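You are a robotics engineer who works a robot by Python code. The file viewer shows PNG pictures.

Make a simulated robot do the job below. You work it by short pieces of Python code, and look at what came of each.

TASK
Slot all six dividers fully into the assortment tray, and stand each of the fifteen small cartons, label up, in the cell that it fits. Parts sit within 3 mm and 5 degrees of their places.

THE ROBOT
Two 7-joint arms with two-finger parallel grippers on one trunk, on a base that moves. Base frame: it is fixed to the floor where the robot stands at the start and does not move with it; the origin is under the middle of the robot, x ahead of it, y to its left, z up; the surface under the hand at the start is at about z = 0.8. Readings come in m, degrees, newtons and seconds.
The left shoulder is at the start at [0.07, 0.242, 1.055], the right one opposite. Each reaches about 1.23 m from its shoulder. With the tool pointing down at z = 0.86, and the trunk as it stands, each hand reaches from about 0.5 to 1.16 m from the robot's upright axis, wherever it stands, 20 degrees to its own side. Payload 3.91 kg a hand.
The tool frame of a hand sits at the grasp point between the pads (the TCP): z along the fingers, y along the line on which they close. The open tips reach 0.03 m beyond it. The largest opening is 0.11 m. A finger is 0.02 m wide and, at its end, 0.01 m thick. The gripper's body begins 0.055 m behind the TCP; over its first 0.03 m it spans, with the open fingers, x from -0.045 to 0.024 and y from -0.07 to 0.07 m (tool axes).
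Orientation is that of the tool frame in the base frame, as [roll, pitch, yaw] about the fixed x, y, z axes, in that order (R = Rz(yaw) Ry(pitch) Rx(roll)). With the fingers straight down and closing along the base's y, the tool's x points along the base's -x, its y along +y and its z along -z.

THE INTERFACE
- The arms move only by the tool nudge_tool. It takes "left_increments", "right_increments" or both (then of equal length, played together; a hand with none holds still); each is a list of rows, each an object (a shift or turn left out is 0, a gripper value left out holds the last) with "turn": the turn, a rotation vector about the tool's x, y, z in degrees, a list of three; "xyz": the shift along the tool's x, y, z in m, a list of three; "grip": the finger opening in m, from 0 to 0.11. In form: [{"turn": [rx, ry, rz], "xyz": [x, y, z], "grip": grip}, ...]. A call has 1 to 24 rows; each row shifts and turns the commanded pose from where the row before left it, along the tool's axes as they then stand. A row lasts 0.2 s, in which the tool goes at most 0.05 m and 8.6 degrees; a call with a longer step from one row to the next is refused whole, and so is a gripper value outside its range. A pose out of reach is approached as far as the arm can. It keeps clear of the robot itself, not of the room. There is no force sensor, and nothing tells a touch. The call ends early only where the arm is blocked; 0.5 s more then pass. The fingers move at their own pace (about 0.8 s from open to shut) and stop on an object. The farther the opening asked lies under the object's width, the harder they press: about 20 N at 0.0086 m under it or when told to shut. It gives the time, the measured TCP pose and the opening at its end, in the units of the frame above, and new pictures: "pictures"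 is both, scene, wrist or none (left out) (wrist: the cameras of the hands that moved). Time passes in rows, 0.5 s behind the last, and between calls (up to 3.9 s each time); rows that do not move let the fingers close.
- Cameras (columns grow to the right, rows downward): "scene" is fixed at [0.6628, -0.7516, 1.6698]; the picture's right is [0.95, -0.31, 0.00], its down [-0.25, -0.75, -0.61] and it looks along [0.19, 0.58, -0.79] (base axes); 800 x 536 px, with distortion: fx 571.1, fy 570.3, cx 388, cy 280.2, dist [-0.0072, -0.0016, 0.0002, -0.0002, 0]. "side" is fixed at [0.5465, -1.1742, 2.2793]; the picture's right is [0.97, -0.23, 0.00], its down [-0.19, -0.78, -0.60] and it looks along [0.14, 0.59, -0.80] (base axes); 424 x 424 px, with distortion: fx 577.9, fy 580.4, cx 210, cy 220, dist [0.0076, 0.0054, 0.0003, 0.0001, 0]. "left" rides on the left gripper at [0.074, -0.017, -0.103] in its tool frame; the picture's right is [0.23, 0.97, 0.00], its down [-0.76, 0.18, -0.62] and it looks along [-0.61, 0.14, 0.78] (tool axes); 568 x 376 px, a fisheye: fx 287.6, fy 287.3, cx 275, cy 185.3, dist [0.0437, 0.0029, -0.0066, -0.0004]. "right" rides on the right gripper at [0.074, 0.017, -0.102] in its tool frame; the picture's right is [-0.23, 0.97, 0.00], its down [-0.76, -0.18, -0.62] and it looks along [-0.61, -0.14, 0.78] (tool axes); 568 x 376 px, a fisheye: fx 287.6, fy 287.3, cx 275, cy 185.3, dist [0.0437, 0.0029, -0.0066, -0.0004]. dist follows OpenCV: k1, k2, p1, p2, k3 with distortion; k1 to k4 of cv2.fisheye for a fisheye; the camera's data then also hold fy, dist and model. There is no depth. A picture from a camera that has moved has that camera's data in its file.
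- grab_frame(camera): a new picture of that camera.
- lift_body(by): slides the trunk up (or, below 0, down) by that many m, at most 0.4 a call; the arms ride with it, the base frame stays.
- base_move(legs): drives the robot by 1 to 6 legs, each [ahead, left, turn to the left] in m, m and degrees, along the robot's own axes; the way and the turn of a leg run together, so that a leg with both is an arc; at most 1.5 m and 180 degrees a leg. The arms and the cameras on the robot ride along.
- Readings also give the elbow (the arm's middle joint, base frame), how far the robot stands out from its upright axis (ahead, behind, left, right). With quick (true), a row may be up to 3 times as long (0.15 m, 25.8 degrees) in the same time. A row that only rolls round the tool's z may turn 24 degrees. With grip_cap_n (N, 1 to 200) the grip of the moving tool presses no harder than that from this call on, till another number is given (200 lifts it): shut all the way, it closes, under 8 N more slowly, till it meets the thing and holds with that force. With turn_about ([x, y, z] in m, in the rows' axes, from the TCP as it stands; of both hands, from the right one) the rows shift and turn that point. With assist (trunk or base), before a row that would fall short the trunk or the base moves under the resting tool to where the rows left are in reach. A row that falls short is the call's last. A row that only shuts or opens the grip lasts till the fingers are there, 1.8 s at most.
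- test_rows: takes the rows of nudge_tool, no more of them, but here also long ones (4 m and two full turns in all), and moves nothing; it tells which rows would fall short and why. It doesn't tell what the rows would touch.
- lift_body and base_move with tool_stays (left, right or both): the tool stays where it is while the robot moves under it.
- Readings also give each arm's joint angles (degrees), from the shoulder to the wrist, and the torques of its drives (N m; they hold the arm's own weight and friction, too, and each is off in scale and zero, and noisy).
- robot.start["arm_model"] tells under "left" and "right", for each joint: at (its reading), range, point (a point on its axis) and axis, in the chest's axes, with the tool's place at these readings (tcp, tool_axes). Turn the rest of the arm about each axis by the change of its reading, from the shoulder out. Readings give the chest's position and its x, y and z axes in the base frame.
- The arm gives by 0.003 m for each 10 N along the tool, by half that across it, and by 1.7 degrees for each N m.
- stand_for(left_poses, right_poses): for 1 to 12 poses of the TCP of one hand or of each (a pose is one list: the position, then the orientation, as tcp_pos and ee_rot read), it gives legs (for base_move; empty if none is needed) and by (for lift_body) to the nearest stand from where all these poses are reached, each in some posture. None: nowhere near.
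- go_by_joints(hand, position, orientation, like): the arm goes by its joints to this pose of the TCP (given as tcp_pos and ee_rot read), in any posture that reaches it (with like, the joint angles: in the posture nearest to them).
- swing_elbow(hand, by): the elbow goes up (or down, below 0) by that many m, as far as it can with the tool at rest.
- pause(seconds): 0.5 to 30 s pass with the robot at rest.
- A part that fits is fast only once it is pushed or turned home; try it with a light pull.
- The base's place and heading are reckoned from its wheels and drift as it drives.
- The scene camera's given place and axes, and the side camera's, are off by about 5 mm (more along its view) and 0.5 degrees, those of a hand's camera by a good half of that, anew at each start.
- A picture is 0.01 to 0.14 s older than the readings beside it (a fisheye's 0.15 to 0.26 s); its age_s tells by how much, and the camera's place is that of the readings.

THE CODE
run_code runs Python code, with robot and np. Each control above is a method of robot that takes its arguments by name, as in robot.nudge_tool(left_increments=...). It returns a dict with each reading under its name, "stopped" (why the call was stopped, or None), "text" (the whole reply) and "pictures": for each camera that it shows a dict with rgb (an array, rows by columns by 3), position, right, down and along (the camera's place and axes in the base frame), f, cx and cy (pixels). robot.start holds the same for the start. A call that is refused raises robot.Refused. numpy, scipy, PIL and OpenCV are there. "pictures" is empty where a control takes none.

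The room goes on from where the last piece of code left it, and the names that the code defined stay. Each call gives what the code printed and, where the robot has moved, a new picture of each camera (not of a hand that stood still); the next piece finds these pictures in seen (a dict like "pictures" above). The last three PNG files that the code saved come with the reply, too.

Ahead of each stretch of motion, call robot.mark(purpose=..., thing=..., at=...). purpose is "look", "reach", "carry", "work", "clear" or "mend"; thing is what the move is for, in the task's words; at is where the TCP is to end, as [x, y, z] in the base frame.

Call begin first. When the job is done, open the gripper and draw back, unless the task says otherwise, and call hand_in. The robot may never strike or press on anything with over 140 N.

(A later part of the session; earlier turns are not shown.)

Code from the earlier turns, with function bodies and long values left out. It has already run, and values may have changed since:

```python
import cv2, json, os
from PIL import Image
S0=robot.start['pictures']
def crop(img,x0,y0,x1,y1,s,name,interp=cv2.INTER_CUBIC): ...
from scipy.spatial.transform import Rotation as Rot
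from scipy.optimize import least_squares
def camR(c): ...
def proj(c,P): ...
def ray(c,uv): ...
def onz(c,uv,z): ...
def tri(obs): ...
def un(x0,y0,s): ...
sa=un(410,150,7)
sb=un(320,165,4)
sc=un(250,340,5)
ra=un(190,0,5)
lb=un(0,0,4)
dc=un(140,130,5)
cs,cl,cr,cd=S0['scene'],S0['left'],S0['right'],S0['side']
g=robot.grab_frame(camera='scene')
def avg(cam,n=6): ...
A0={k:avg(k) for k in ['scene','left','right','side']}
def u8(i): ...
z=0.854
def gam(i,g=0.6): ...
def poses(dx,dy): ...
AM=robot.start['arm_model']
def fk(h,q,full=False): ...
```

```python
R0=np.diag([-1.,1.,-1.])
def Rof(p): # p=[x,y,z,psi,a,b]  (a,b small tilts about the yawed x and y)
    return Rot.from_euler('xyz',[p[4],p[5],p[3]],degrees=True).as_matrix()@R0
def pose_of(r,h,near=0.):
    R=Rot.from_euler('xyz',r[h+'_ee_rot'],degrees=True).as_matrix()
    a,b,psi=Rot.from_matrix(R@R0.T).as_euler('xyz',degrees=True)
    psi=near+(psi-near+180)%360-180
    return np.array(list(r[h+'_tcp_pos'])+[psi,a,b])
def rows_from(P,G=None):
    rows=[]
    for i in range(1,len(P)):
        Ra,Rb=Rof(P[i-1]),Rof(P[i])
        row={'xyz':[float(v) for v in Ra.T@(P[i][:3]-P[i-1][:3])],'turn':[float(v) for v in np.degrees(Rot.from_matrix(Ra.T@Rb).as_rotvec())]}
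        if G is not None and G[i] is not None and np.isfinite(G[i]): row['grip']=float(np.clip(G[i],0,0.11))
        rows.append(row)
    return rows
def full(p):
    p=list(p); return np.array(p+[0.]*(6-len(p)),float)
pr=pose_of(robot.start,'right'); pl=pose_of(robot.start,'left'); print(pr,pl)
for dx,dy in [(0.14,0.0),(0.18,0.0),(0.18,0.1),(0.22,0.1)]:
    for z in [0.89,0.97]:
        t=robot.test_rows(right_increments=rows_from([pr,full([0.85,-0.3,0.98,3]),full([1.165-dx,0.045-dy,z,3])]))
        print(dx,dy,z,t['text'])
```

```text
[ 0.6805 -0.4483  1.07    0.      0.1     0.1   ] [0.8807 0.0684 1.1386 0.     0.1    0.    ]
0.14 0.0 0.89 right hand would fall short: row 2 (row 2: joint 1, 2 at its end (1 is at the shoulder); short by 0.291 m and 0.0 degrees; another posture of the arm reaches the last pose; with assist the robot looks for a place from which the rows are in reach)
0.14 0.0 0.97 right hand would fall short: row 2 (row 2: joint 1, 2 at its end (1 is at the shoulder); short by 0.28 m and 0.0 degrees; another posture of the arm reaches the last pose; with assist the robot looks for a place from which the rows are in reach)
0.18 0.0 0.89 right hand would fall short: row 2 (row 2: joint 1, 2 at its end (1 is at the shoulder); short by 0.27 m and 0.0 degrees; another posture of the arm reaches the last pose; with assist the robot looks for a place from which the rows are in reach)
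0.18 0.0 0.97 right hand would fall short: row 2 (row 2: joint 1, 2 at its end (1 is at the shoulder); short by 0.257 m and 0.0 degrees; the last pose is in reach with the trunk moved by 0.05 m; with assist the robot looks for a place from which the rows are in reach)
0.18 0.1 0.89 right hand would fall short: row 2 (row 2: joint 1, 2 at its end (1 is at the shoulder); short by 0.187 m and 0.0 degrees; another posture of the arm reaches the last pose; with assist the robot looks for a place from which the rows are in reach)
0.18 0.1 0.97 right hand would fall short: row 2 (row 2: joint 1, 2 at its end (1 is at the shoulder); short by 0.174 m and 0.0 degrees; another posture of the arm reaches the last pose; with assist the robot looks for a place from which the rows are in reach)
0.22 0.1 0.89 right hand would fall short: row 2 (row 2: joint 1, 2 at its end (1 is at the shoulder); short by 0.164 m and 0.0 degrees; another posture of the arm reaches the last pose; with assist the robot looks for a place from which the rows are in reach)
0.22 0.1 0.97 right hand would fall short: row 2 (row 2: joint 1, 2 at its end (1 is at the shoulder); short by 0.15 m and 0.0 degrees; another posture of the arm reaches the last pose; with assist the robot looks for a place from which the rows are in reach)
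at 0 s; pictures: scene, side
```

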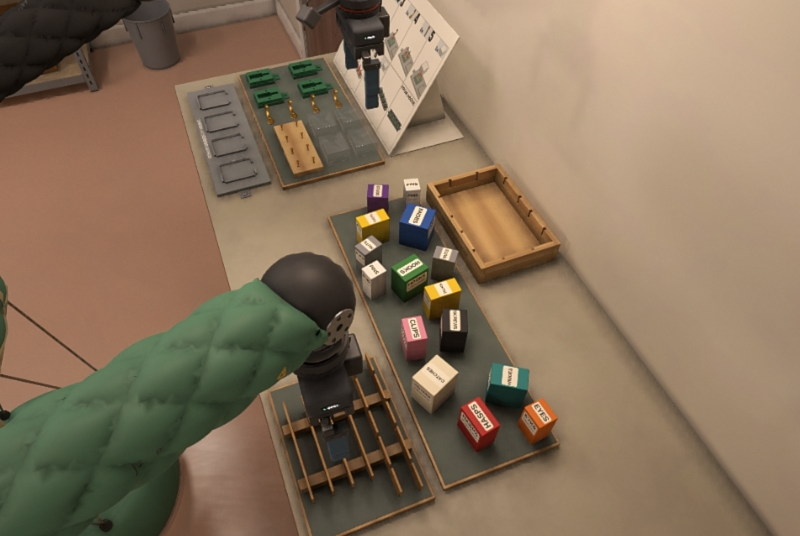

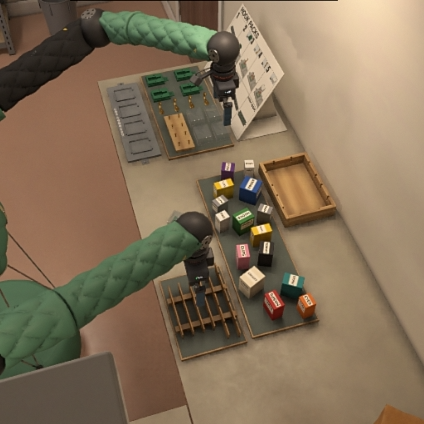

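```python
RNG=np.array(AM['right']['range'])
def chest(r): return np.array(r['chest position']),np.array(r['chest axes']).T
Cp,CR=chest(robot.start)
print(Cp+CR@fk('right',robot.start['right_joint angles'])[0], Cp+CR@fk('left',robot.start['left_joint angles'])[0])
def ik_sw(h,p,base,sw,q0):
    # base=(x,y,yaw,dz); sw: elbow angle about shoulder-wrist line, 0=outward level, + up
    Rb=Rot.from_euler('z',base[2],degrees=True).as_matrix(); c=np.array([base[0]+0.01,base[1],1.0534+base[3]])
    t=Rb.T@(p[:3]-c); Rt=Rb.T@Rof(p)
    sgn=-1 if h=='right' else 1
    def f(q):
        P,R,pts=fk(h,q,True); s,e,w=pts[1],pts[3],pts[5]
        n=(w-s)/np.linalg.norm(w-s); o=np.cross([0,0,1],n)*sgn; o/=np.linalg.norm(o); u=np.cross(n,o)*sgn
        a=np.degrees(np.arctan2((e-s)@u,(e-s)@o))
        return np.r_[(P-t)*10,Rot.from_matrix(R@Rt.T).as_rotvec(),np.radians(a-sw)]
    s=least_squares(f,q0,x_scale=50,max_nfev=40)
    pts=fk(h,s.x,True)[2]
    return s.x,np.linalg.norm(s.fun),Rb@pts[3]+c
q0=np.array([100,40,-90,90,90,-90,0.])
PP=dict(far=full([1.165,0.045,0.89,3]),near=full([0.635,-0.41,0.86,3]),nearhi=full([0.635,-0.41,0.97,3]),long=full([0.78,-0.4,0.9,3]))
for base in [(0.2,0.05,0,0),(0.2,0.05,0,0.2),(0.22,0.1,0,0.2),(0.2,0.1,-15,0.15)]:
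    print(base)
    for n,p in PP.items():
        for sw in [-40,-15,15,40]:
            best=None
            for qq in [q0,np.array([60,40,-60,100,-90,90,0.]),np.array([100,40,-90,90,-90,90,0.])]:
                q,e,el=ik_sw('right',p,base,sw,qq)
                q=(q+180)%360-180
                m=np.min(np.r_[q[:6]-RNG[:6,0],RNG[:6,1]-q[:6]])
                if e<1e-3 and q[1]<90 and (best is None or m>best[0]): best=(m,q,el)
            if best: print('  ',n,sw,round(best[0]),np.round(best[1]),np.round(best[2],2))
print(onz(cr,(3,55),0.8),onz(cr,(20,210),0.9),onz(cr,(0,118),0.8),onz(cr,(100,38),0.8))
```

```text
[ 0.6706 -0.4459  1.0783] [0.8693 0.0719 1.1469]
(0.2, 0.05, 0, 0)
   far -40 3 [  72.    9.  -51.   63. -124.  112. -142.] [ 0.79 -0.24  0.91]
   far -15 16 [  83.   14.  -74.   63. -102.   99. -136.] [ 0.8  -0.29  1.01]
   far 15 32 [  99.   15. -104.   63.  -77.   83. -136.] [ 0.8  -0.29  1.13]
   far 40 19 [ 110.    9. -128.   63.  126.  -71.   38.] [ 0.78 -0.25  1.22]
   near -40 -13 [  -0.   54.   19.  140. -103.  128. -143.] [ 0.31 -0.63  0.75]
   near -15 4 [ -21.   75.   27.  140.  -95.  104. -139.] [ 0.26 -0.72  0.93]
   near 15 -94 [-160.   76.  152.  140.  -87.   75. -139.] [ 0.26 -0.72  1.17]
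   nearhi -40 -17 [  15.   62.   16.  139.  -85.  132. -133.] [ 0.37 -0.67  0.83]
   nearhi 15 -92 [-158.   69.  163.  139.  -72.   80. -143.] [ 0.23 -0.7   1.24]
   nearhi 40 -105 [-171.   48.  163.  139.  118.  -58.   27.] [ 0.25 -0.6   1.41]
   long -40 -13 [  27.   55.   -5.  124. -105.  128. -143.] [ 0.45 -0.63  0.79]
   long -15 10 [  44.   75.  -34.  124.  -93.  105. -139.] [ 0.41 -0.71  0.96]
   long 15 -4 [ 147.   73. -151.  124.  100.  -78.   39.] [ 0.39 -0.7   1.19]
   long 40 -29 [ 160.   52. -176.  124.  113.  -56.   32.] [ 0.42 -0.62  1.36]
(0.2, 0.05, 0, 0.2)
   far -40 16 [  62.    8.  -54.   59. -130.   99. -145.] [ 0.76 -0.24  1.02]
   far -15 27 [  72.   13.  -78.   59. -108.   88. -139.] [ 0.78 -0.28  1.11]
   far 15 36 [  87.   13. -108.   59.  -83.   73. -137.] [ 0.8  -0.27  1.22]
   far 40 16 [  97.    7. -131.   59.  121.  -61.   38.] [ 0.81 -0.23  1.3 ]
   near -40 0 [ -17.   42.   14.  134. -131.  115. -161.] [ 0.19 -0.56  0.86]
   near -15 10 [ -23.   64.    7.  134. -119.   95. -147.] [ 0.21 -0.68  1.02]
   near 15 -95 [-161.   90.  131.  134. -111.   69. -135.] [ 0.3  -0.73  1.24]
   nearhi -40 -8 [  -9.   48.   17.  139. -117.  123. -152.] [ 0.25 -0.6   0.9 ]
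   nearhi -15 5 [ -22.   70.   18.  139. -106.  101. -143.] [ 0.24 -0.7   1.08]
   nearhi 15 -96 [-162.   82.  143.  139.  -99.   72. -137.] [ 0.28 -0.73  1.32]
   long -40 0 [   7.   47.   -3.  121. -126.  115. -156.] [ 0.36 -0.59  0.89]
   long -15 19 [  17.   67.  -25.  121. -112.   96. -144.] [ 0.37 -0.68  1.05]
   long 15 23 [ 102.   76. -124.  121.   81.  -70.   43.] [ 0.43 -0.71  1.27]
   long 40 -20 [ 133.   59. -167.  121.   91.  -47.   45.] [ 0.51 -0.65  1.43]
(0.22, 0.1, 0, 0.2)
   far -40 13 [  59.   14.  -52.   66. -130.  102. -145.] [ 0.76 -0.24  1.  ]
   far -15 26 [  71.   19.  -77.   66. -109.   89. -138.] [ 0.79 -0.28  1.1 ]
   far 15 39 [  88.   19. -108.   66.   96.  -72.   44.] [ 0.81 -0.28  1.23]
   far 40 15 [  99.   12. -132.   66.  119.  -59.   39.] [ 0.82 -0.23  1.32]
   near -40 1 [ -21.   40.   22.  133. -130.  114. -168.] [ 0.18 -0.5   0.87]
   near -15 11 [ -34.   61.   20.  133. -119.   95. -155.] [ 0.18 -0.62  1.03]
   near 15 -27 [ -93.   83.   64.  133. -110.   69. -143.] [ 0.26 -0.68  1.24]
   nearhi -40 -8 [ -16.   47.   27.  137. -117.  123. -160.] [ 0.23 -0.55  0.9 ]
   nearhi -15 7 [ -36.   67.   33.  137. -106.  101. -151.] [ 0.2  -0.64  1.08]
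   nearhi 40 -8 [ 178.   62.  150.  137.  -92.   48. -142.] [ 0.33 -0.63  1.49]
   long -40 0 [   2.   48.    5.  121. -126.  115. -161.] [ 0.34 -0.54  0.9 ]
   long -15 19 [   4.   68.  -11.  121. -112.   96. -150.] [ 0.34 -0.64  1.05]
   long 15 16 [ 109.   82. -131.  121.   81.  -70.   37.] [ 0.4  -0.67  1.27]
(0.2, 0.1, -15, 0.15)
   far -40 15 [  68.   -8.  -57.   46. -130.   98. -153.] [ 0.72 -0.18  1.03]
   far -15 19 [  77.   -4.  -80.   46. -107.   89. -149.] [ 0.73 -0.21  1.1 ]
   far 15 18 [  88.   -5. -107.   46.  -79.   77. -148.] [ 0.74 -0.21  1.18]
   far 40 14 [  97.   -9. -129.   46.  -55.   68. -152.] [ 0.75 -0.17  1.25]
   near -40 -2 [   9.   46.   -9.  128. -125.  117. -161.] [ 0.2  -0.55  0.84]
   near -15 16 [ 23.  67. -34. 128.  68. -97.  30.] [ 0.2  -0.65  1.  ]
   near 15 16 [ 102.   73. -124.  128.   79.  -70.   38.] [ 0.26 -0.69  1.23]
   near 40 -16 [ 131.   55. -163.  128.   87.  -47.   41.] [ 0.35 -0.64  1.39]
   nearhi -40 -10 [  20.   50.   -9.  130. -112.  125. -154.] [ 0.25 -0.58  0.89]
   nearhi -15 13 [  37.   70.  -36.  130. -100.  102. -147.] [ 0.22 -0.67  1.06]
   nearhi 15 10 [ 126.   72. -137.  130.   90.  -74.   36.] [ 0.24 -0.68  1.3 ]
   nearhi 40 -22 [ 147.   53. -169.  130.  100.  -51.   33.] [ 0.3  -0.61  1.47]
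   long -40 -2 [  32.   43.  -26.  113. -122.  117. -159.] [ 0.35 -0.56  0.88]
   long -15 18 [  53.   58.  -57.  113. -107.   97. -150.] [ 0.35 -0.64  1.04]
   long 15 31 [ 100.   59. -116.  113.   88.  -72.   34.] [ 0.38 -0.66  1.25]
   long 40 -4 [ 124.   45. -151.  113.  102.  -50.   32.] [ 0.44 -0.59  1.4 ]
[ 0.5334 -0.8669  0.8   ] [ 0.7716 -0.928   0.9   ] [ 0.6246 -0.9605  0.8   ] [ 0.5933 -0.6723  0.8   ]
at 0 s; pictures: none, as the robot has not moved
```

```python
PP=dict(far=full([1.165,0.045,0.89,3]),farhi=full([1.165,0.045,0.98,3]),near=full([0.635,-0.41,0.86,3]),nearhi=full([0.635,-0.41,0.97,3]),eyes=full([0.95,-0.5,0.9,3]))
for base in [(0.2,0.1,-15,0.15),(0.2,0.1,-20,0.15),(0.22,0.12,-20,0.15),(0.22,0.12,-20,0.05),(0.22,0.15,-20,0.15),(0.23,0.16,-22,0.12),(0.22,0.12,-25,0.15)]:
    out=[];ey=0
    for n,p in PP.items():
        ms=[]
        for sw in [-25,-10,5,20]:
            q,e,el=ik_sw('right',p,base,sw,np.array([80,40,-80,90,90,-80,30.]))
            ms.append(round(np.min(np.r_[q[:6]-RNG[:6,0],RNG[:6,1]-q[:6]])) if e<1e-3 else None); ey=min(ey,el[1])
        out.append((n,ms,round(q[3])))
    sh=[]
    Rb=Rot.from_euler('z',base[2],degrees=True).as_matrix()
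    for p in PP.values():
        t=Rb.T@(p[:3]-np.array([base[0],base[1],base[3]])); sh.append([*map(float,t),180,0,float(183-base[2])])
    print(base,out,round(ey,2),robot.stand_for(right_poses=sh)['text'].replace('\n',' '))
```

```text
(0.2, 0.1, -15, 0.15) [('far', [18, 19, 19, 17], 46), ('farhi', [17, 20, 20, 19], 49), ('near', [10, 16, 16, 11], 128), ('nearhi', [4, 14, 14, 0], 130), ('eyes', [14, 24, 34, 30], 82)] -0.69 legs: [[0.15, 0.075, 0.0]] by: 0.0
(0.2, 0.1, -20, 0.15) [('far', [10, 11, 10, 9], 38), ('farhi', [10, 12, 12, 11], 41), ('near', [10, 19, 19, 17], 125), ('nearhi', [4, 16, 16, 11], 128), ('eyes', [15, 24, 34, 32], 79)] -0.69 legs: [[0.15, 0.075, 0.0]] by: 0.0
(0.22, 0.12, -20, 0.15) [('far', [14, 16, 15, 14], 47), ('farhi', [15, 16, 16, 15], 49), ('near', [10, 18, 18, 14], 126), ('nearhi', [4, 15, 15, 7], 129), ('eyes', [15, 24, 34, 31], 80)] -0.67 legs: [[0.15, 0.075, 0.0]] by: 0.0
(0.22, 0.12, -20, 0.05) [('far', [15, 16, 16, 15], 49), ('farhi', [11, 16, 16, 15], 49), ('near', [4, 15, 15, 7], 129), ('nearhi', [0, 13, 15, 2], 129), ('eyes', [9, 19, 29, 30], 82)] -0.67 legs: [[0.15, 0.075, 0.0]] by: 0.0
(0.22, 0.15, -20, 0.15) [('far', [17, 18, 18, 16], 48), ('farhi', [16, 19, 19, 18], 51), ('near', [10, 20, 20, 13], 124), ('nearhi', [4, 17, 17, 4], 127), ('eyes', [15, 24, 34, 31], 78)] -0.64 legs: [[0.15, 0.075, 0.0]] by: 0.0
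(0.23, 0.16, -22, 0.12) [('far', [16, 17, 17, 16], 50), ('farhi', [14, 18, 18, 17], 52), ('near', [9, 20, 20, 12], 124), ('nearhi', [3, 16, 18, 4], 126), ('eyes', [14, 23, 33, 31], 78)] -0.63 legs: [[0.15, 0.075, 0.0]] by: 0.0
(0.22, 0.12, -25, 0.15) [('far', [7, 7, 7, 6], 39), ('farhi', [7, 8, 9, 7], 42), ('near', [10, 20, 20, 20], 124), ('nearhi', [4, 18, 18, 16], 126), ('eyes', [15, 25, 34, 33], 77)] -0.66 legs: [[0.15, 0.075, 0.0]] by: 0.0
at 0 s; pictures: scene, side
```

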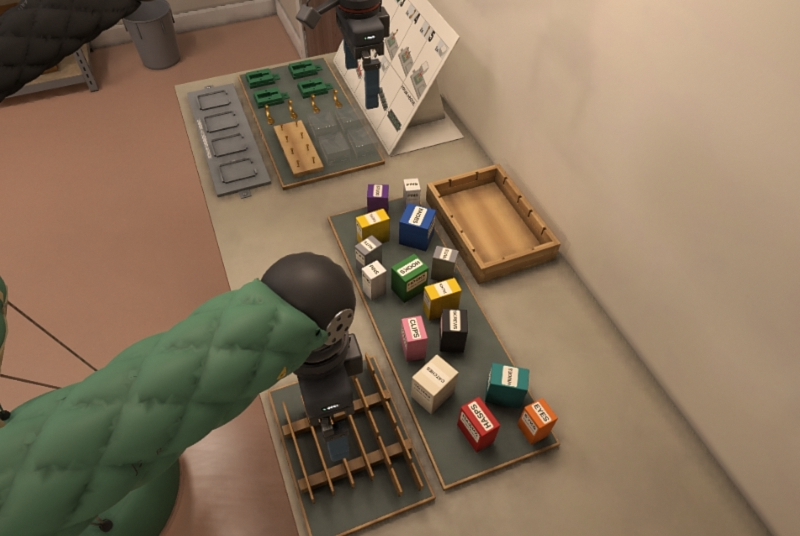

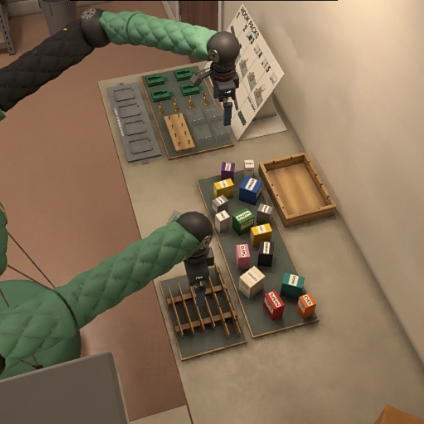

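```python
base=(0.22,0.15,-20,0.15)
Rb=Rot.from_euler('z',base[2],degrees=True).as_matrix()
for n,p in PP.items():
    t=Rb.T@(p[:3]-np.array([base[0],base[1],base[3]]))
    print(n,t,robot.stand_for(right_poses=[[*map(float,t),180,0,float(183-base[2])]])['text'].replace('\n',' '),
      '| left mirror:',robot.test_rows(left_increments=rows_from([pl,full([t[0],-t[1],max(t[2],0.9),-23])]))['text'])
for x,y in [(0.8,0.0),(0.9,0.0),(1.0,0.0),(0.8,0.1),(0.9,0.1),(0.8,0.2),(0.9,-0.2),(1.0,-0.2),(1.05,-0.2)]:
    print(x,y,robot.stand_for(right_poses=[[x,y,0.88,180,0,180]])['text'].replace('\n',' '))
```

```text
far [0.9239 0.2245 0.74  ] legs: [[0.15, 0.075, 0.0]] by: 0.0 | left mirror: every row is in reach
farhi [0.9239 0.2245 0.83  ] legs: [[0.15, 0.075, 0.0]] by: 0.0 | left mirror: every row is in reach
near [ 0.5815 -0.3843  0.71  ] legs: [] by: 0.0 | left mirror: every row is in reach
nearhi [ 0.5815 -0.3843  0.82  ] legs: [] by: 0.0 | left mirror: every row is in reach
eyes [ 0.9083 -0.3611  0.75  ] legs: [[0.075, 0.0, 0.0]] by: 0.0 | left mirror: every row is in reach
0.8 0.0 legs: [] by: 0.0
0.9 0.0 legs: [[0.075, 0.0, 0.0]] by: 0.0
1.0 0.0 legs: [[0.15, 0.0, 0.0]] by: 0.0
0.8 0.1 legs: [] by: 0.0
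0.9 0.1 legs: [[0.075, 0.0, 0.0]] by: 0.0
0.8 0.2 legs: [[0.0, 0.075, 0.0]] by: 0.0
0.9 -0.2 legs: [] by: 0.0
1.0 -0.2 legs: [[0.15, 0.0, 0.0]] by: 0.0
1.05 -0.2 legs: [[0.15, 0.0, 0.0]] by: 0.0
at 0 s; pictures: scene, side
```

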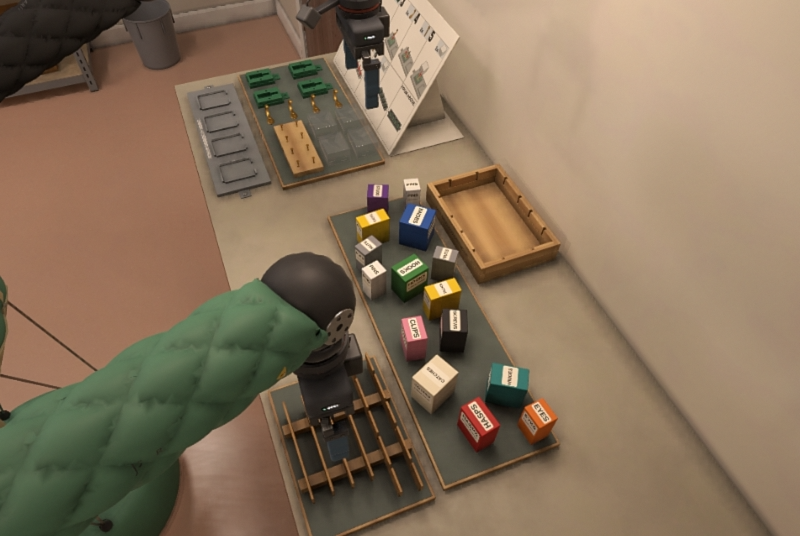

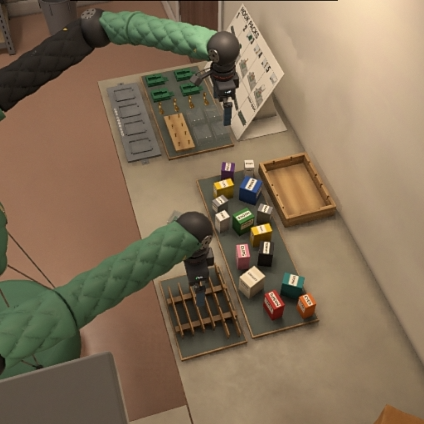

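```python
robot.mark(purpose='reach',thing='dividers',at=[0.74,-0.49,1.19])
r=robot.lift_body(by=0.12,tool_stays='left'); print(r['stopped'],r['left_tcp_pos'],r['right_tcp_pos'])
r=robot.base_move(legs=[[0.21,0.175,-18]],tool_stays='left'); print(r['text'])
```

```text
None [0.8803, 0.0694, 1.1384] [0.6825, -0.4473, 1.1906]
clock: 8.5
left_tcp_pos: [0.8768, 0.0737, 1.1378]
left_ee_rot: [179.9, 0.0, -179.7]
left_opening: 0.1101
left_joint angles: [101.4, 45.6, -84.9, 119.8, -76.9, 97.4, -86.7]
left_joint torques: [40.9, -5.48, 15.97, -5.81, 0.02, -0.26, -0.53]
left_elbow: [0.8551, 0.5743, 1.2583]
right_tcp_pos: [0.7423, -0.4954, 1.1898]
right_ee_rot: [179.9, 0.0, 162.4]
right_opening: 0.1102
right_joint angles: [-23.2, 125.7, 25.9, 108.6, 120.5, -78.2, 30.7]
right_joint torques: [28.89, 26.66, 17.0, -10.1, -0.1, 0.34, 0.11]
right_elbow: [0.2447, -0.5727, 1.469]
trunk travel left (down, up): [-0.623, 0.317]
robot x, y, heading: [0.2307, 0.1367, -17.6]
stands out: [0.742, 0.27, 0.683, 0.774]
chest position: [0.238, 0.1342, 1.1768]
chest axes: [[0.9531, -0.3025, -0.0086], [0.3025, 0.9532, 0.0015], [0.0077, -0.004, 1.0]]
at 9 s; pictures: scene, right, left, side
```

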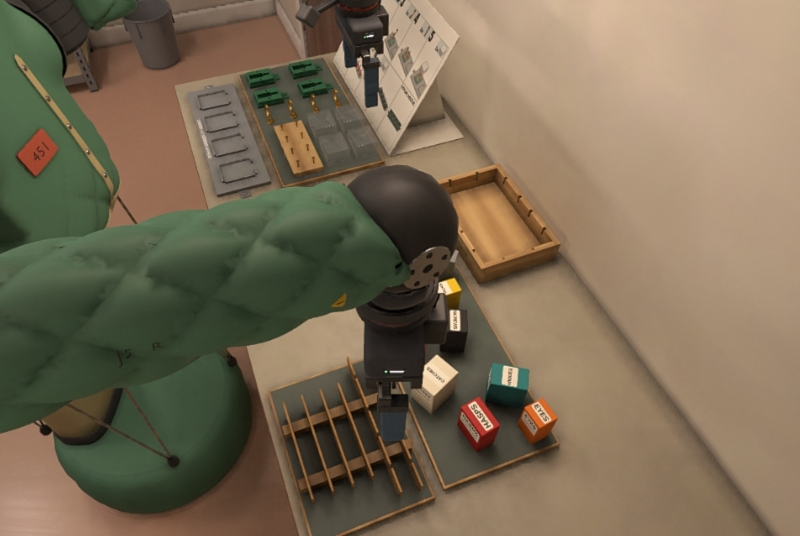

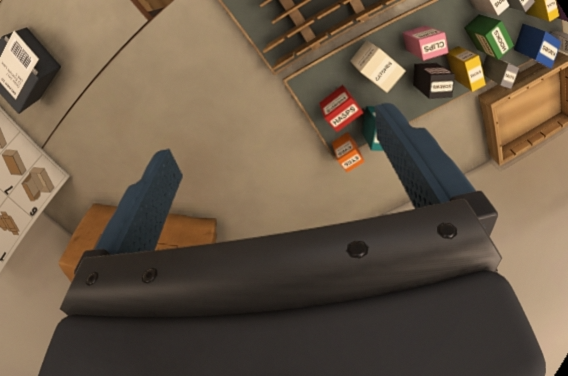

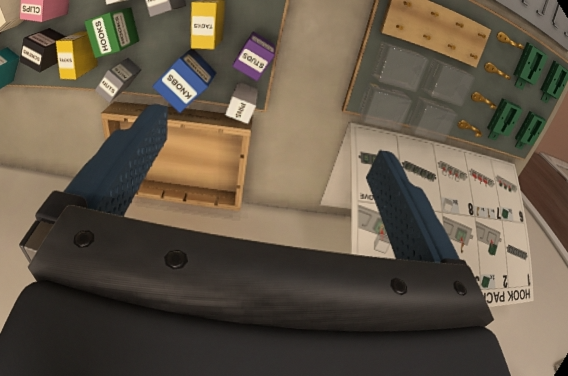

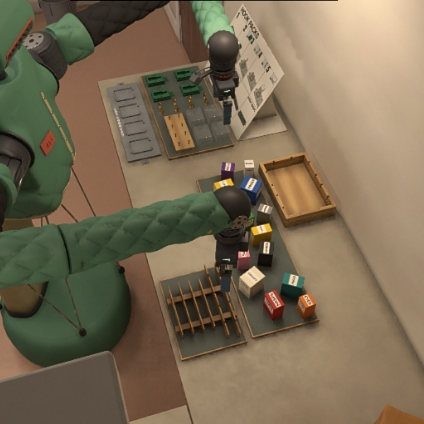

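```python
VIEWS=[]
def store(cam,r,tag,n=4):
    c=avg(cam,n); c['cam']=cam; c['tag']=tag
    if cam in('left','right'):
        c['pose']=pose_of(r,cam); c['open']=r[cam+'_opening']; c['q']=r[cam+'_joint angles']
    VIEWS.append(c); return c
for k in A0:
    A0[k]['cam']=k;A0[k]['tag']='start'
    if k in('left','right'): A0[k]['pose']=pose_of(robot.start,k)
A1={k:store(k,r,'afterbase') for k in ['scene','left','right','side']}
for c in [A0['right'],A1['right'],A0['left'],A1['left']]:
    R=Rof(c['pose']); print(R.T@(c['position']-c['pose'][:3]), (camR(c)@R).ravel())
base=(0.2307,0.1367,-17.6,0.123)
Rb=Rot.from_euler('z',base[2],degrees=True).as_matrix(); cb=np.array([0.238,0.1342,1.1768])
tgt=full([0.748,-0.402,0.99,93])
qa=np.array(r['right_joint angles'])
for sw in [0,10]:
    q,e,el=ik_sw('right',tgt,base,sw,np.array([80,40,-80,90,90,-80,-60.])); print(sw,q,e,el)
    for s in np.linspace(0,1,9):
        P,R,pts=fk('right',qa+(q-qa)*s,True); print('  ',Rb@P+cb,(Rb@R)[:,2],Rb@pts[3]+cb)
crop(u8(A1['right']['rgb']),0,90,90,290,5,'a.png')
```

```text
[ 0.0735  0.0169 -0.1021] [-0.2268  0.9739  0.0016 -0.7604 -0.176  -0.6252 -0.6086 -0.143   0.7805]
[ 0.0736  0.0164 -0.1021] [-0.226   0.9741 -0.0016 -0.762  -0.1778 -0.6227 -0.6069 -0.1395  0.7824]
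[ 0.0735 -0.0164 -0.1017] [ 0.2273  0.9738 -0.0002 -0.7625  0.1778 -0.6221 -0.6058  0.1416  0.7829]
[ 0.0732 -0.0188 -0.1029] [ 0.2283  0.9736 -0.0017 -0.761   0.1773 -0.6241 -0.6073  0.1437  0.7814]
0 [ 89.3574  67.2782 -89.7282 118.2226  90.1343 -90.0844 -59.6489] 2.760253278328387e-09 [ 0.3107 -0.6455  1.1792]
   [ 0.734  -0.4899  1.2037] [ 0.0155 -0.0055 -0.9998] [ 0.243  -0.5692  1.4703]
   [ 0.6582 -0.5723  1.1946] [ 0.0449 -0.0046 -0.999 ] [ 0.1518 -0.585   1.4351]
   [ 0.5995 -0.6188  1.1564] [ 0.068   0.0381 -0.9969] [ 0.0876 -0.5994  1.3754]
   [ 0.5723 -0.6309  1.1012] [ 0.0844  0.1033 -0.991 ] [ 0.0572 -0.6137  1.3031]
   [ 0.5795 -0.613   1.0452] [ 0.0876  0.1677 -0.9819] [ 0.0626 -0.6278  1.2321]
   [ 0.6135 -0.5718  1.0025] [ 0.073   0.2077 -0.9754] [ 0.1001 -0.6407  1.1757]
   [ 0.6607 -0.5161  0.9801] [ 0.0444  0.2018 -0.9784] [ 0.1614 -0.6502  1.1446]
   [ 0.7076 -0.4565  0.9775] [ 0.0146  0.1343 -0.9908] [ 0.235  -0.6536  1.1454]
   [ 0.7453 -0.4045  0.9904] [-0. -0. -1.] [ 0.308  -0.648   1.1796]
10 [ 109.6391   65.5554 -113.9952  118.2213   94.7848  -81.2218  -60.0311] 8.11698242045423e-12 [ 0.3136 -0.6397  1.2532]
   [ 0.734  -0.4899  1.2037] [ 0.0155 -0.0055 -0.9998] [ 0.243  -0.5692  1.4703]
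   [ 0.6499 -0.5811  1.1933] [ 0.0614  0.0067 -0.9981] [ 0.1404 -0.5834  1.4347]
   [ 0.5881 -0.6281  1.1472] [ 0.1026  0.0697 -0.9922] [ 0.0711 -0.5972  1.3688]
   [ 0.5669 -0.6332  1.0828] [ 0.1336  0.1576 -0.9784] [ 0.044  -0.6122  1.2901]
   [ 0.5863 -0.6033  1.0226] [ 0.1412  0.2402 -0.9604] [ 0.0595 -0.6281  1.2182]
   [ 0.6312 -0.5496  0.9828] [ 0.1185  0.2868 -0.9506] [ 0.1097 -0.6428  1.1704]
   [ 0.6815 -0.4871  0.9674] [ 0.074   0.2703 -0.9599] [ 0.1802 -0.6527  1.1588]
   [ 0.7217 -0.4331  0.9717] [ 0.0282  0.1744 -0.9842] [ 0.2531 -0.6538  1.1877]
   [ 0.7453 -0.4045  0.9904] [-0. -0. -1.] [ 0.3109 -0.6422  1.2536]
at 9 s; pictures: a.png
```

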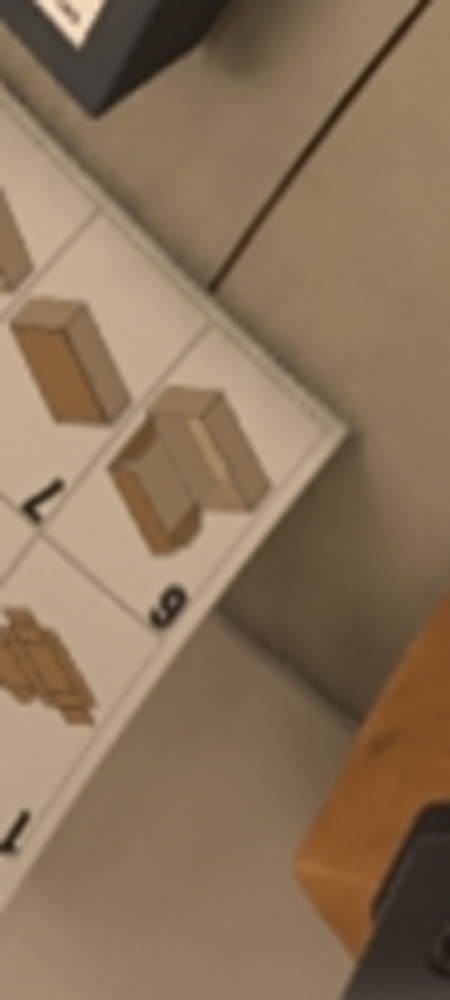

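```python
def rpy(p): return [float(v) for v in Rot.from_matrix(Rof(p)).as_euler('xyz',degrees=True)]
tgt=full([0.751,-0.45,0.99,93])
q,e,el=ik_sw('right',tgt,base,3,np.array([80,40,-80,90,90,-80,-60.])); print(q)
robot.mark(purpose='reach',thing='first long divider',at=[0.751,-0.45,0.99])
r=robot.go_by_joints(hand='right',position=[0.751,-0.45,0.99],orientation=rpy(tgt),like=[float(v) for v in q]); print(r['text'])
CMD={'right':tgt.copy(),'left':pose_of(r,'left')}
c=store('right',r,'overL1'); R=Rof(c['pose']); print(R.T@(c['position']-c['pose'][:3]), (camR(c)@R).ravel())
crop(gam(c['rgb'],0.7),0,0,568,270,2.5,'a.png')
```

```text
[ 96.1856  69.1761 -97.8876 114.5019  91.6055 -87.4764 -65.4683]
clock: 17.6
left_tcp_pos: [0.8766, 0.074, 1.1379]
left_ee_rot: [180.0, 0.0, -179.7]
left_opening: 0.1101
left_joint angles: [100.6, 45.8, -85.0, 120.1, -77.7, 97.0, -86.6]
left_joint torques: [41.43, -5.07, 15.37, -3.36, 0.04, -0.51, -0.16]
left_elbow: [0.8578, 0.5757, 1.2644]
right_tcp_pos: [0.7525, -0.4504, 0.9904]
right_ee_rot: [-179.8, 0.0, -87.0]
right_opening: 0.1102
right_joint angles: [91.2, 69.7, -91.3, 115.9, 89.8, -89.2, -64.3]
right_joint torques: [32.13, -0.98, 19.79, -1.41, 0.02, 0.33, 0.0]
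right_elbow: [0.2843, -0.6537, 1.1905]
trunk travel left (down, up): [-0.623, 0.317]
robot x, y, heading: [0.2306, 0.1366, -17.6]
stands out: [0.745, 0.27, 0.684, 0.823]
chest position: [0.2392, 0.1333, 1.1866]
chest axes: [[0.9531, -0.3025, -0.0086], [0.3025, 0.9531, 0.0016], [0.0077, -0.0041, 1.0]]
[ 0.0726  0.0193 -0.1022] [-0.2296  0.9733 -0.001  -0.7601 -0.18   -0.6244 -0.6079 -0.1426  0.7811]
at 18 s; pictures: scene, right, side, a.png
```

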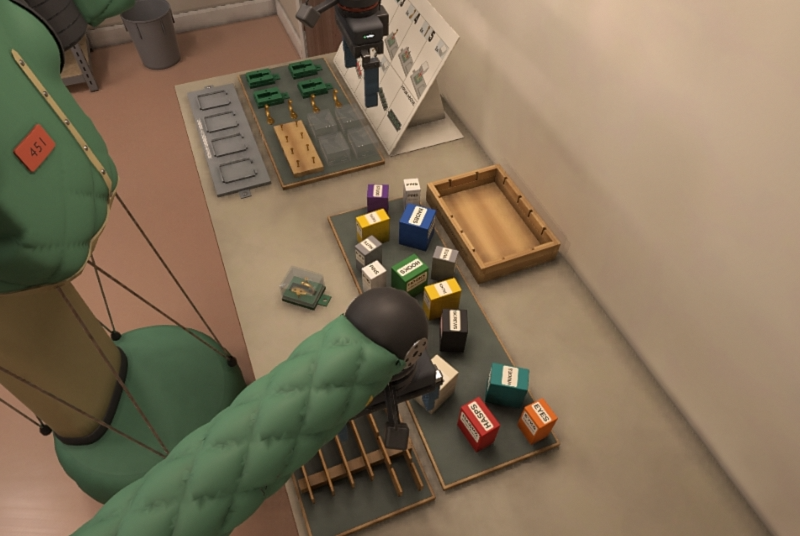

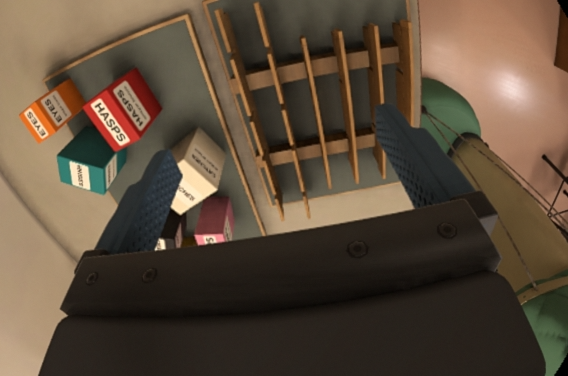

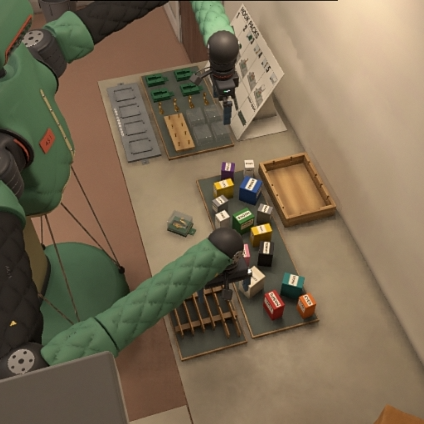

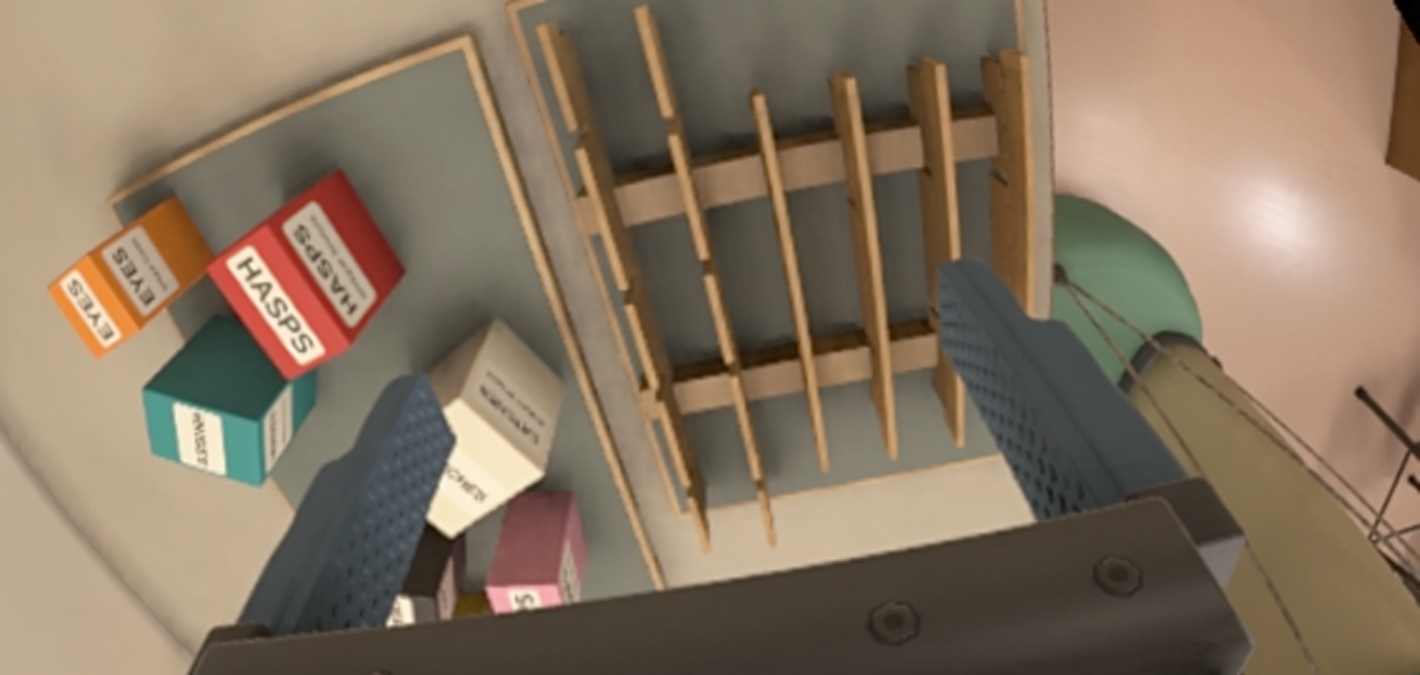

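```python
r=robot.pause(seconds=0.5)
for h in ['right','left']:
    p=pose_of(r,h); R=Rof(p); print(h,p,r[h+'_ee_rot'])
    for i in range(2):
        c=robot.grab_frame(camera=h)['pictures'][h]
        print(c['position'],R.T@(c['position']-p[:3]), (camR(c)@R).ravel())
print(VIEWS[-1]['position'],seen['right']['position'])
```

```text
right [ 0.7526 -0.4506  0.9902 92.8    -0.1    -0.1   ] [-179.9, 0.1, -87.2]
[ 0.7368 -0.5242  1.0923] [ 0.0726  0.0192 -0.1023] [-0.2265  0.974   0.0007 -0.7616 -0.1767 -0.6235 -0.6072 -0.1418  0.7818]
[ 0.7368 -0.5242  1.0923] [ 0.0726  0.0192 -0.1023] [-0.2265  0.974   0.0007 -0.7616 -0.1767 -0.6235 -0.6072 -0.1418  0.7818]
left [0.8767 0.0739 1.1378 0.3    0.1    0.1   ] [179.9, -0.1, -179.7]
[0.8037 0.0546 1.2408] [ 0.0733 -0.0187 -0.1029] [ 0.2283  0.9736 -0.0011 -0.76    0.1775 -0.6252 -0.6085  0.1436  0.7804]
[0.8037 0.0546 1.2408] [ 0.0733 -0.0187 -0.1029] [ 0.2283  0.9736 -0.0011 -0.76    0.1775 -0.6252 -0.6085  0.1436  0.7804]
[ 0.7367 -0.5239  1.0925] [ 0.7367 -0.5239  1.0925]
at 18 s; pictures: scene, side
```

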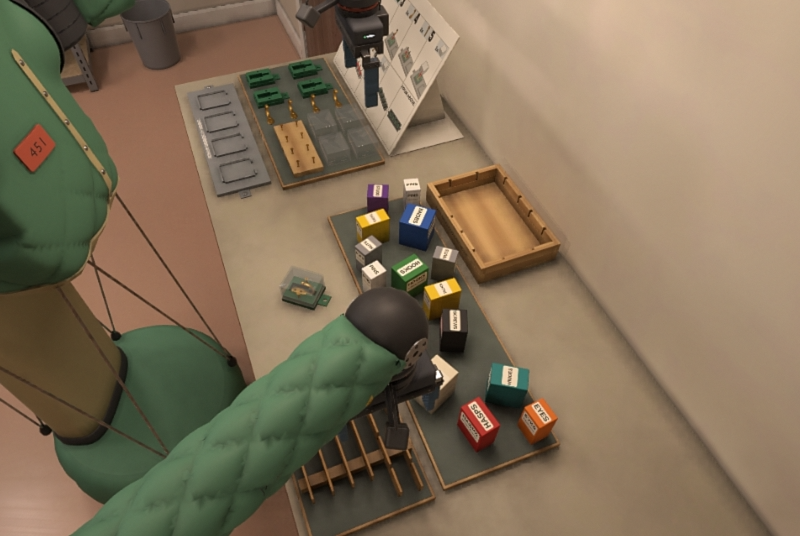

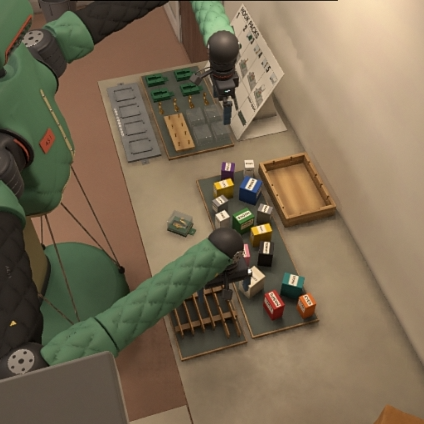

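```python
MOUNT={}
for h,c in [('right',A0['right']),('left',A0['left'])]:
    s=1 if h=='right' else -1
    Rm=np.array([[-0.2272*s,0.9738,0],[-0.7614,-0.1776*s,-0.6235],[-0.6072,-0.1417*s,0.7818]]); u,_,vt=np.linalg.svd(Rm)
    MOUNT[h]=(np.array([0.0737,0.017*s,-0.1023]),u@vt)
def virt(h,p):
    c=dict(A0[h]); R=Rof(p); c['position']=p[:3]+R@MOUNT[h][0]; M=MOUNT[h][1]@R.T
    c['right'],c['down'],c['along']=M; return c
def draw(c,segs,s=2,box=None,img=None,col=(0,255,0),g=1.0,pts=None):
    im=c['rgb'] if img is None else img
    x0,y0,x1,y1=box if box else (0,0,im.shape[1],im.shape[0])
    o=cv2.resize(np.ascontiguousarray(gam(im[y0:y1,x0:x1].astype(np.float32),g)),None,fx=s,fy=s,interpolation=cv2.INTER_CUBIC)
    for sg in segs:
        a,b=np.array(sg[0],float),np.array(sg[1],float)
        uv=proj(c,a+np.linspace(0,1,12)[:,None]*(b-a)); uv=(uv-[x0,y0]+.5)*s-.5
        if np.abs(uv).max()<2e4: cv2.polylines(o,[np.round(uv*16).astype(np.int32)],False,col,1,cv2.LINE_AA,4)
    if pts is not None:
        for p in pts:
            uv=(np.array(p[:2])-[x0,y0]+.5)*s-.5; cv2.circle(o,tuple(np.round(uv*16).astype(int)),24,(255,0,0),-1,cv2.LINE_AA,4)
    return o
def save(im,n): Image.fromarray(im).save(n)
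def loop(P): return [(P[i],P[(i+1)%len(P)]) for i in range(len(P))]
T4=[np.array(p) for p in [(1.015,0.066,0.848),(1.183,0.076,0.848),(1.198,-0.17,0.848),(1.03,-0.18,0.848)]]
sg=loop(T4)+[((1.064,0.06,0.9),(1.079,-0.17,0.9)),((1.127,0.06,0.9),(1.141,-0.17,0.9))]
ims=[]
for p in [[0.945,0.125,1.02,-52,0,-35],[0.945,0.125,1.02,-55,0,-42],[0.97,0.15,1.03,-62,0,-38],[0.93,0.11,1.01,-48,0,-42]]:
    p=full(p); ims.append(draw(virt('left',p),sg,1.2)); print(virt('left',p)['position'],robot.test_rows(left_increments=rows_from([CMD['left'],p]))['text'])
save(np.vstack([np.hstack(ims[:2]),np.hstack(ims[2:])]),'a.png')
```

```text
[0.8583 0.2083 1.0615] every row is in reach
[0.8604 0.2162 1.0467] every row is in reach
[0.8982 0.2489 1.0652] every row is in reach
[0.8349 0.1902 1.0367] every row is in reach
at 18 s; pictures: scene, side, a.png
```

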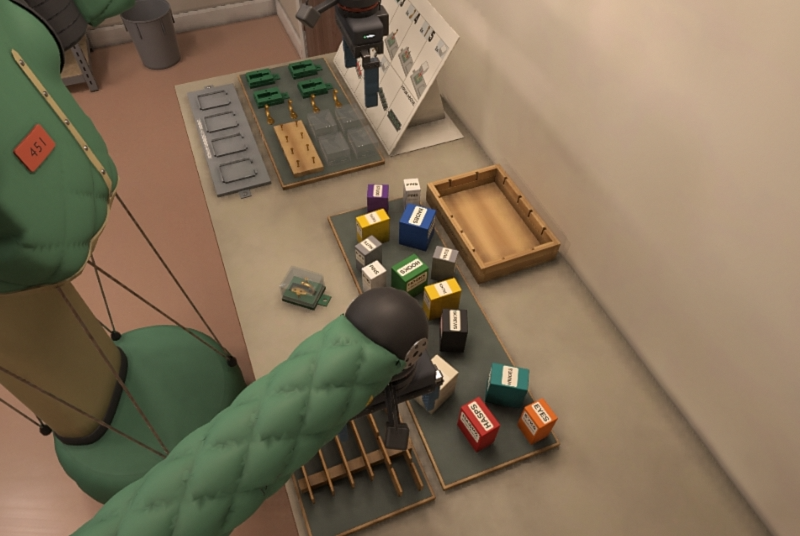

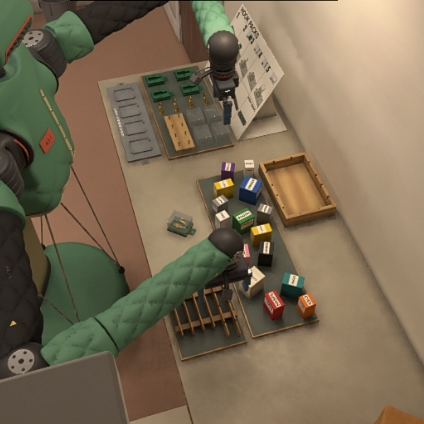

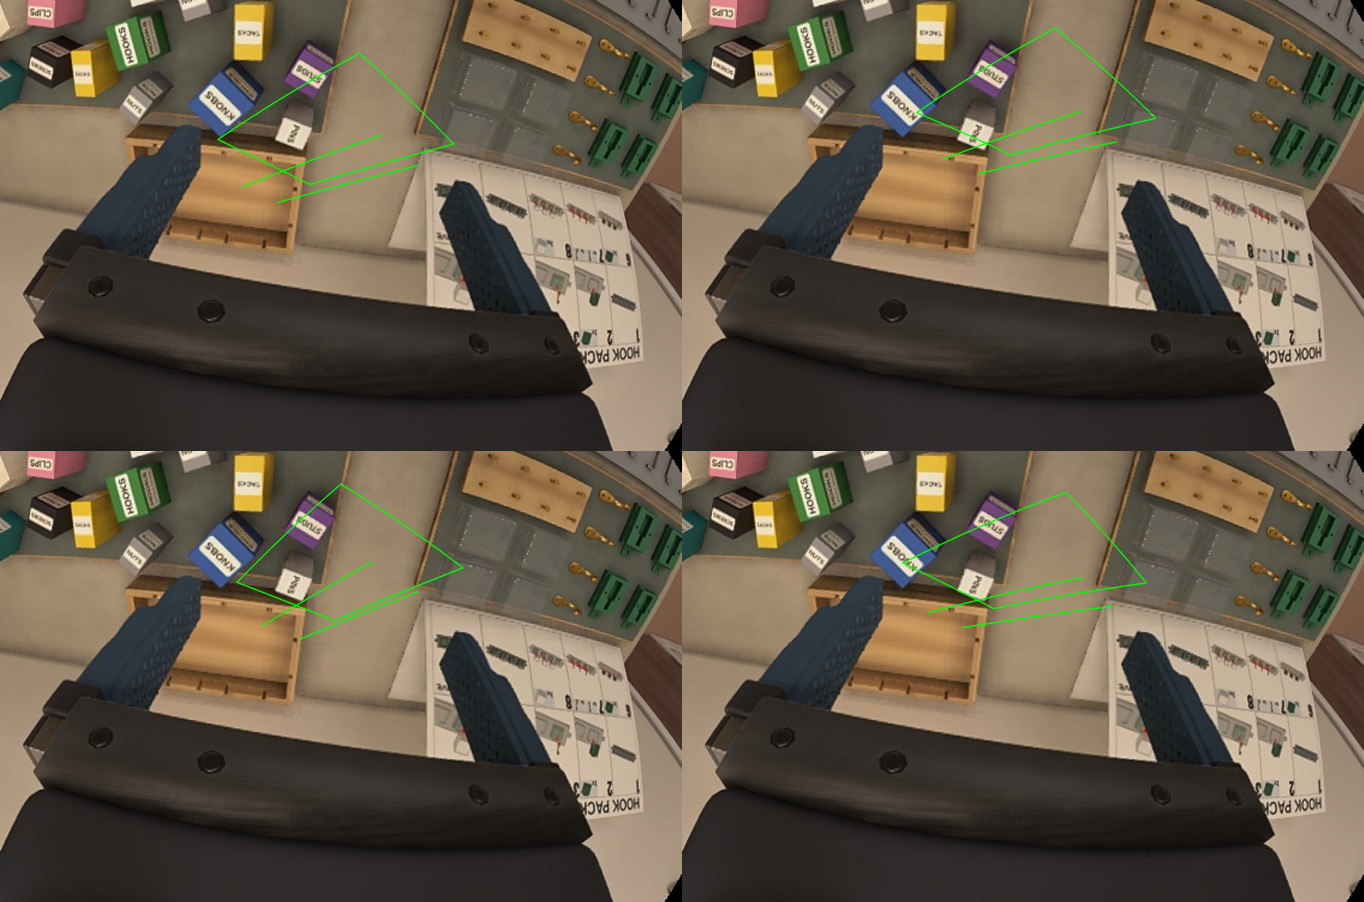

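```python
c=store('right',r,'overL1b')
ra=un(0,0,2.5)
for z in [0.85,0.855]:
    print(z,[onz(c,ra(*p),z)[:2] for p in [(641,9),(672,118),(707,262),(735,370),(762,484),(772,545)]])
ro=un(190,0,5)
for n,o in dict(l1a=[(c,ra(641,9)),(A1['right'],(279,62))],
  l1a0=[(c,ra(641,9)),(A0['right'],ro(223,643))],l1b0=[(c,ra(772,545)),(A0['right'],ro(1137,426))],
  s4a=[(c,ra(757,94)),(A0['right'],ro(320,497))],s4b=[(c,ra(825,470)),(A0['right'],ro(982,340))]).items(): print(n,*tri(o))
crop(gam(c['rgb'],0.7),200,0,425,115,6,'a.png');crop(gam(c['rgb'],0.7),230,110,425,230,6,'b.png')
```

```text
0.85 [array([ 0.754 , -0.5146]), array([ 0.7512, -0.4773]), array([ 0.7487, -0.4237]), array([ 0.7454, -0.3767]), array([ 0.7418, -0.3164]), array([ 0.7414, -0.2773])]
0.855 [array([ 0.7536, -0.5148]), array([ 0.7509, -0.4783]), array([ 0.7484, -0.4258]), array([ 0.7452, -0.3797]), array([ 0.7417, -0.3207]), array([ 0.7413, -0.2824])]
l1a [ 0.7577 -0.5093  0.9   ] [array([-9. , 13.4]), array([-7.3, -1.9])]
l1a0 [ 0.7527 -0.5157  0.8596] [array([ 0.6, -1.1]), array([0.7, 0.3])]
l1b0 [ 0.7404 -0.2888  0.8601] [array([ 0.6, -0.8]), array([0.6, 0.7])]
s4a [ 0.7224 -0.4829  0.8578] [array([ 0.7, -1.1]), array([0.8, 0.4])]
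s4b [ 0.7139 -0.3271  0.8585] [array([ 0.3, -0.5]), array([0.4, 0.4])]
at 18 s; pictures: a.png, b.png
```

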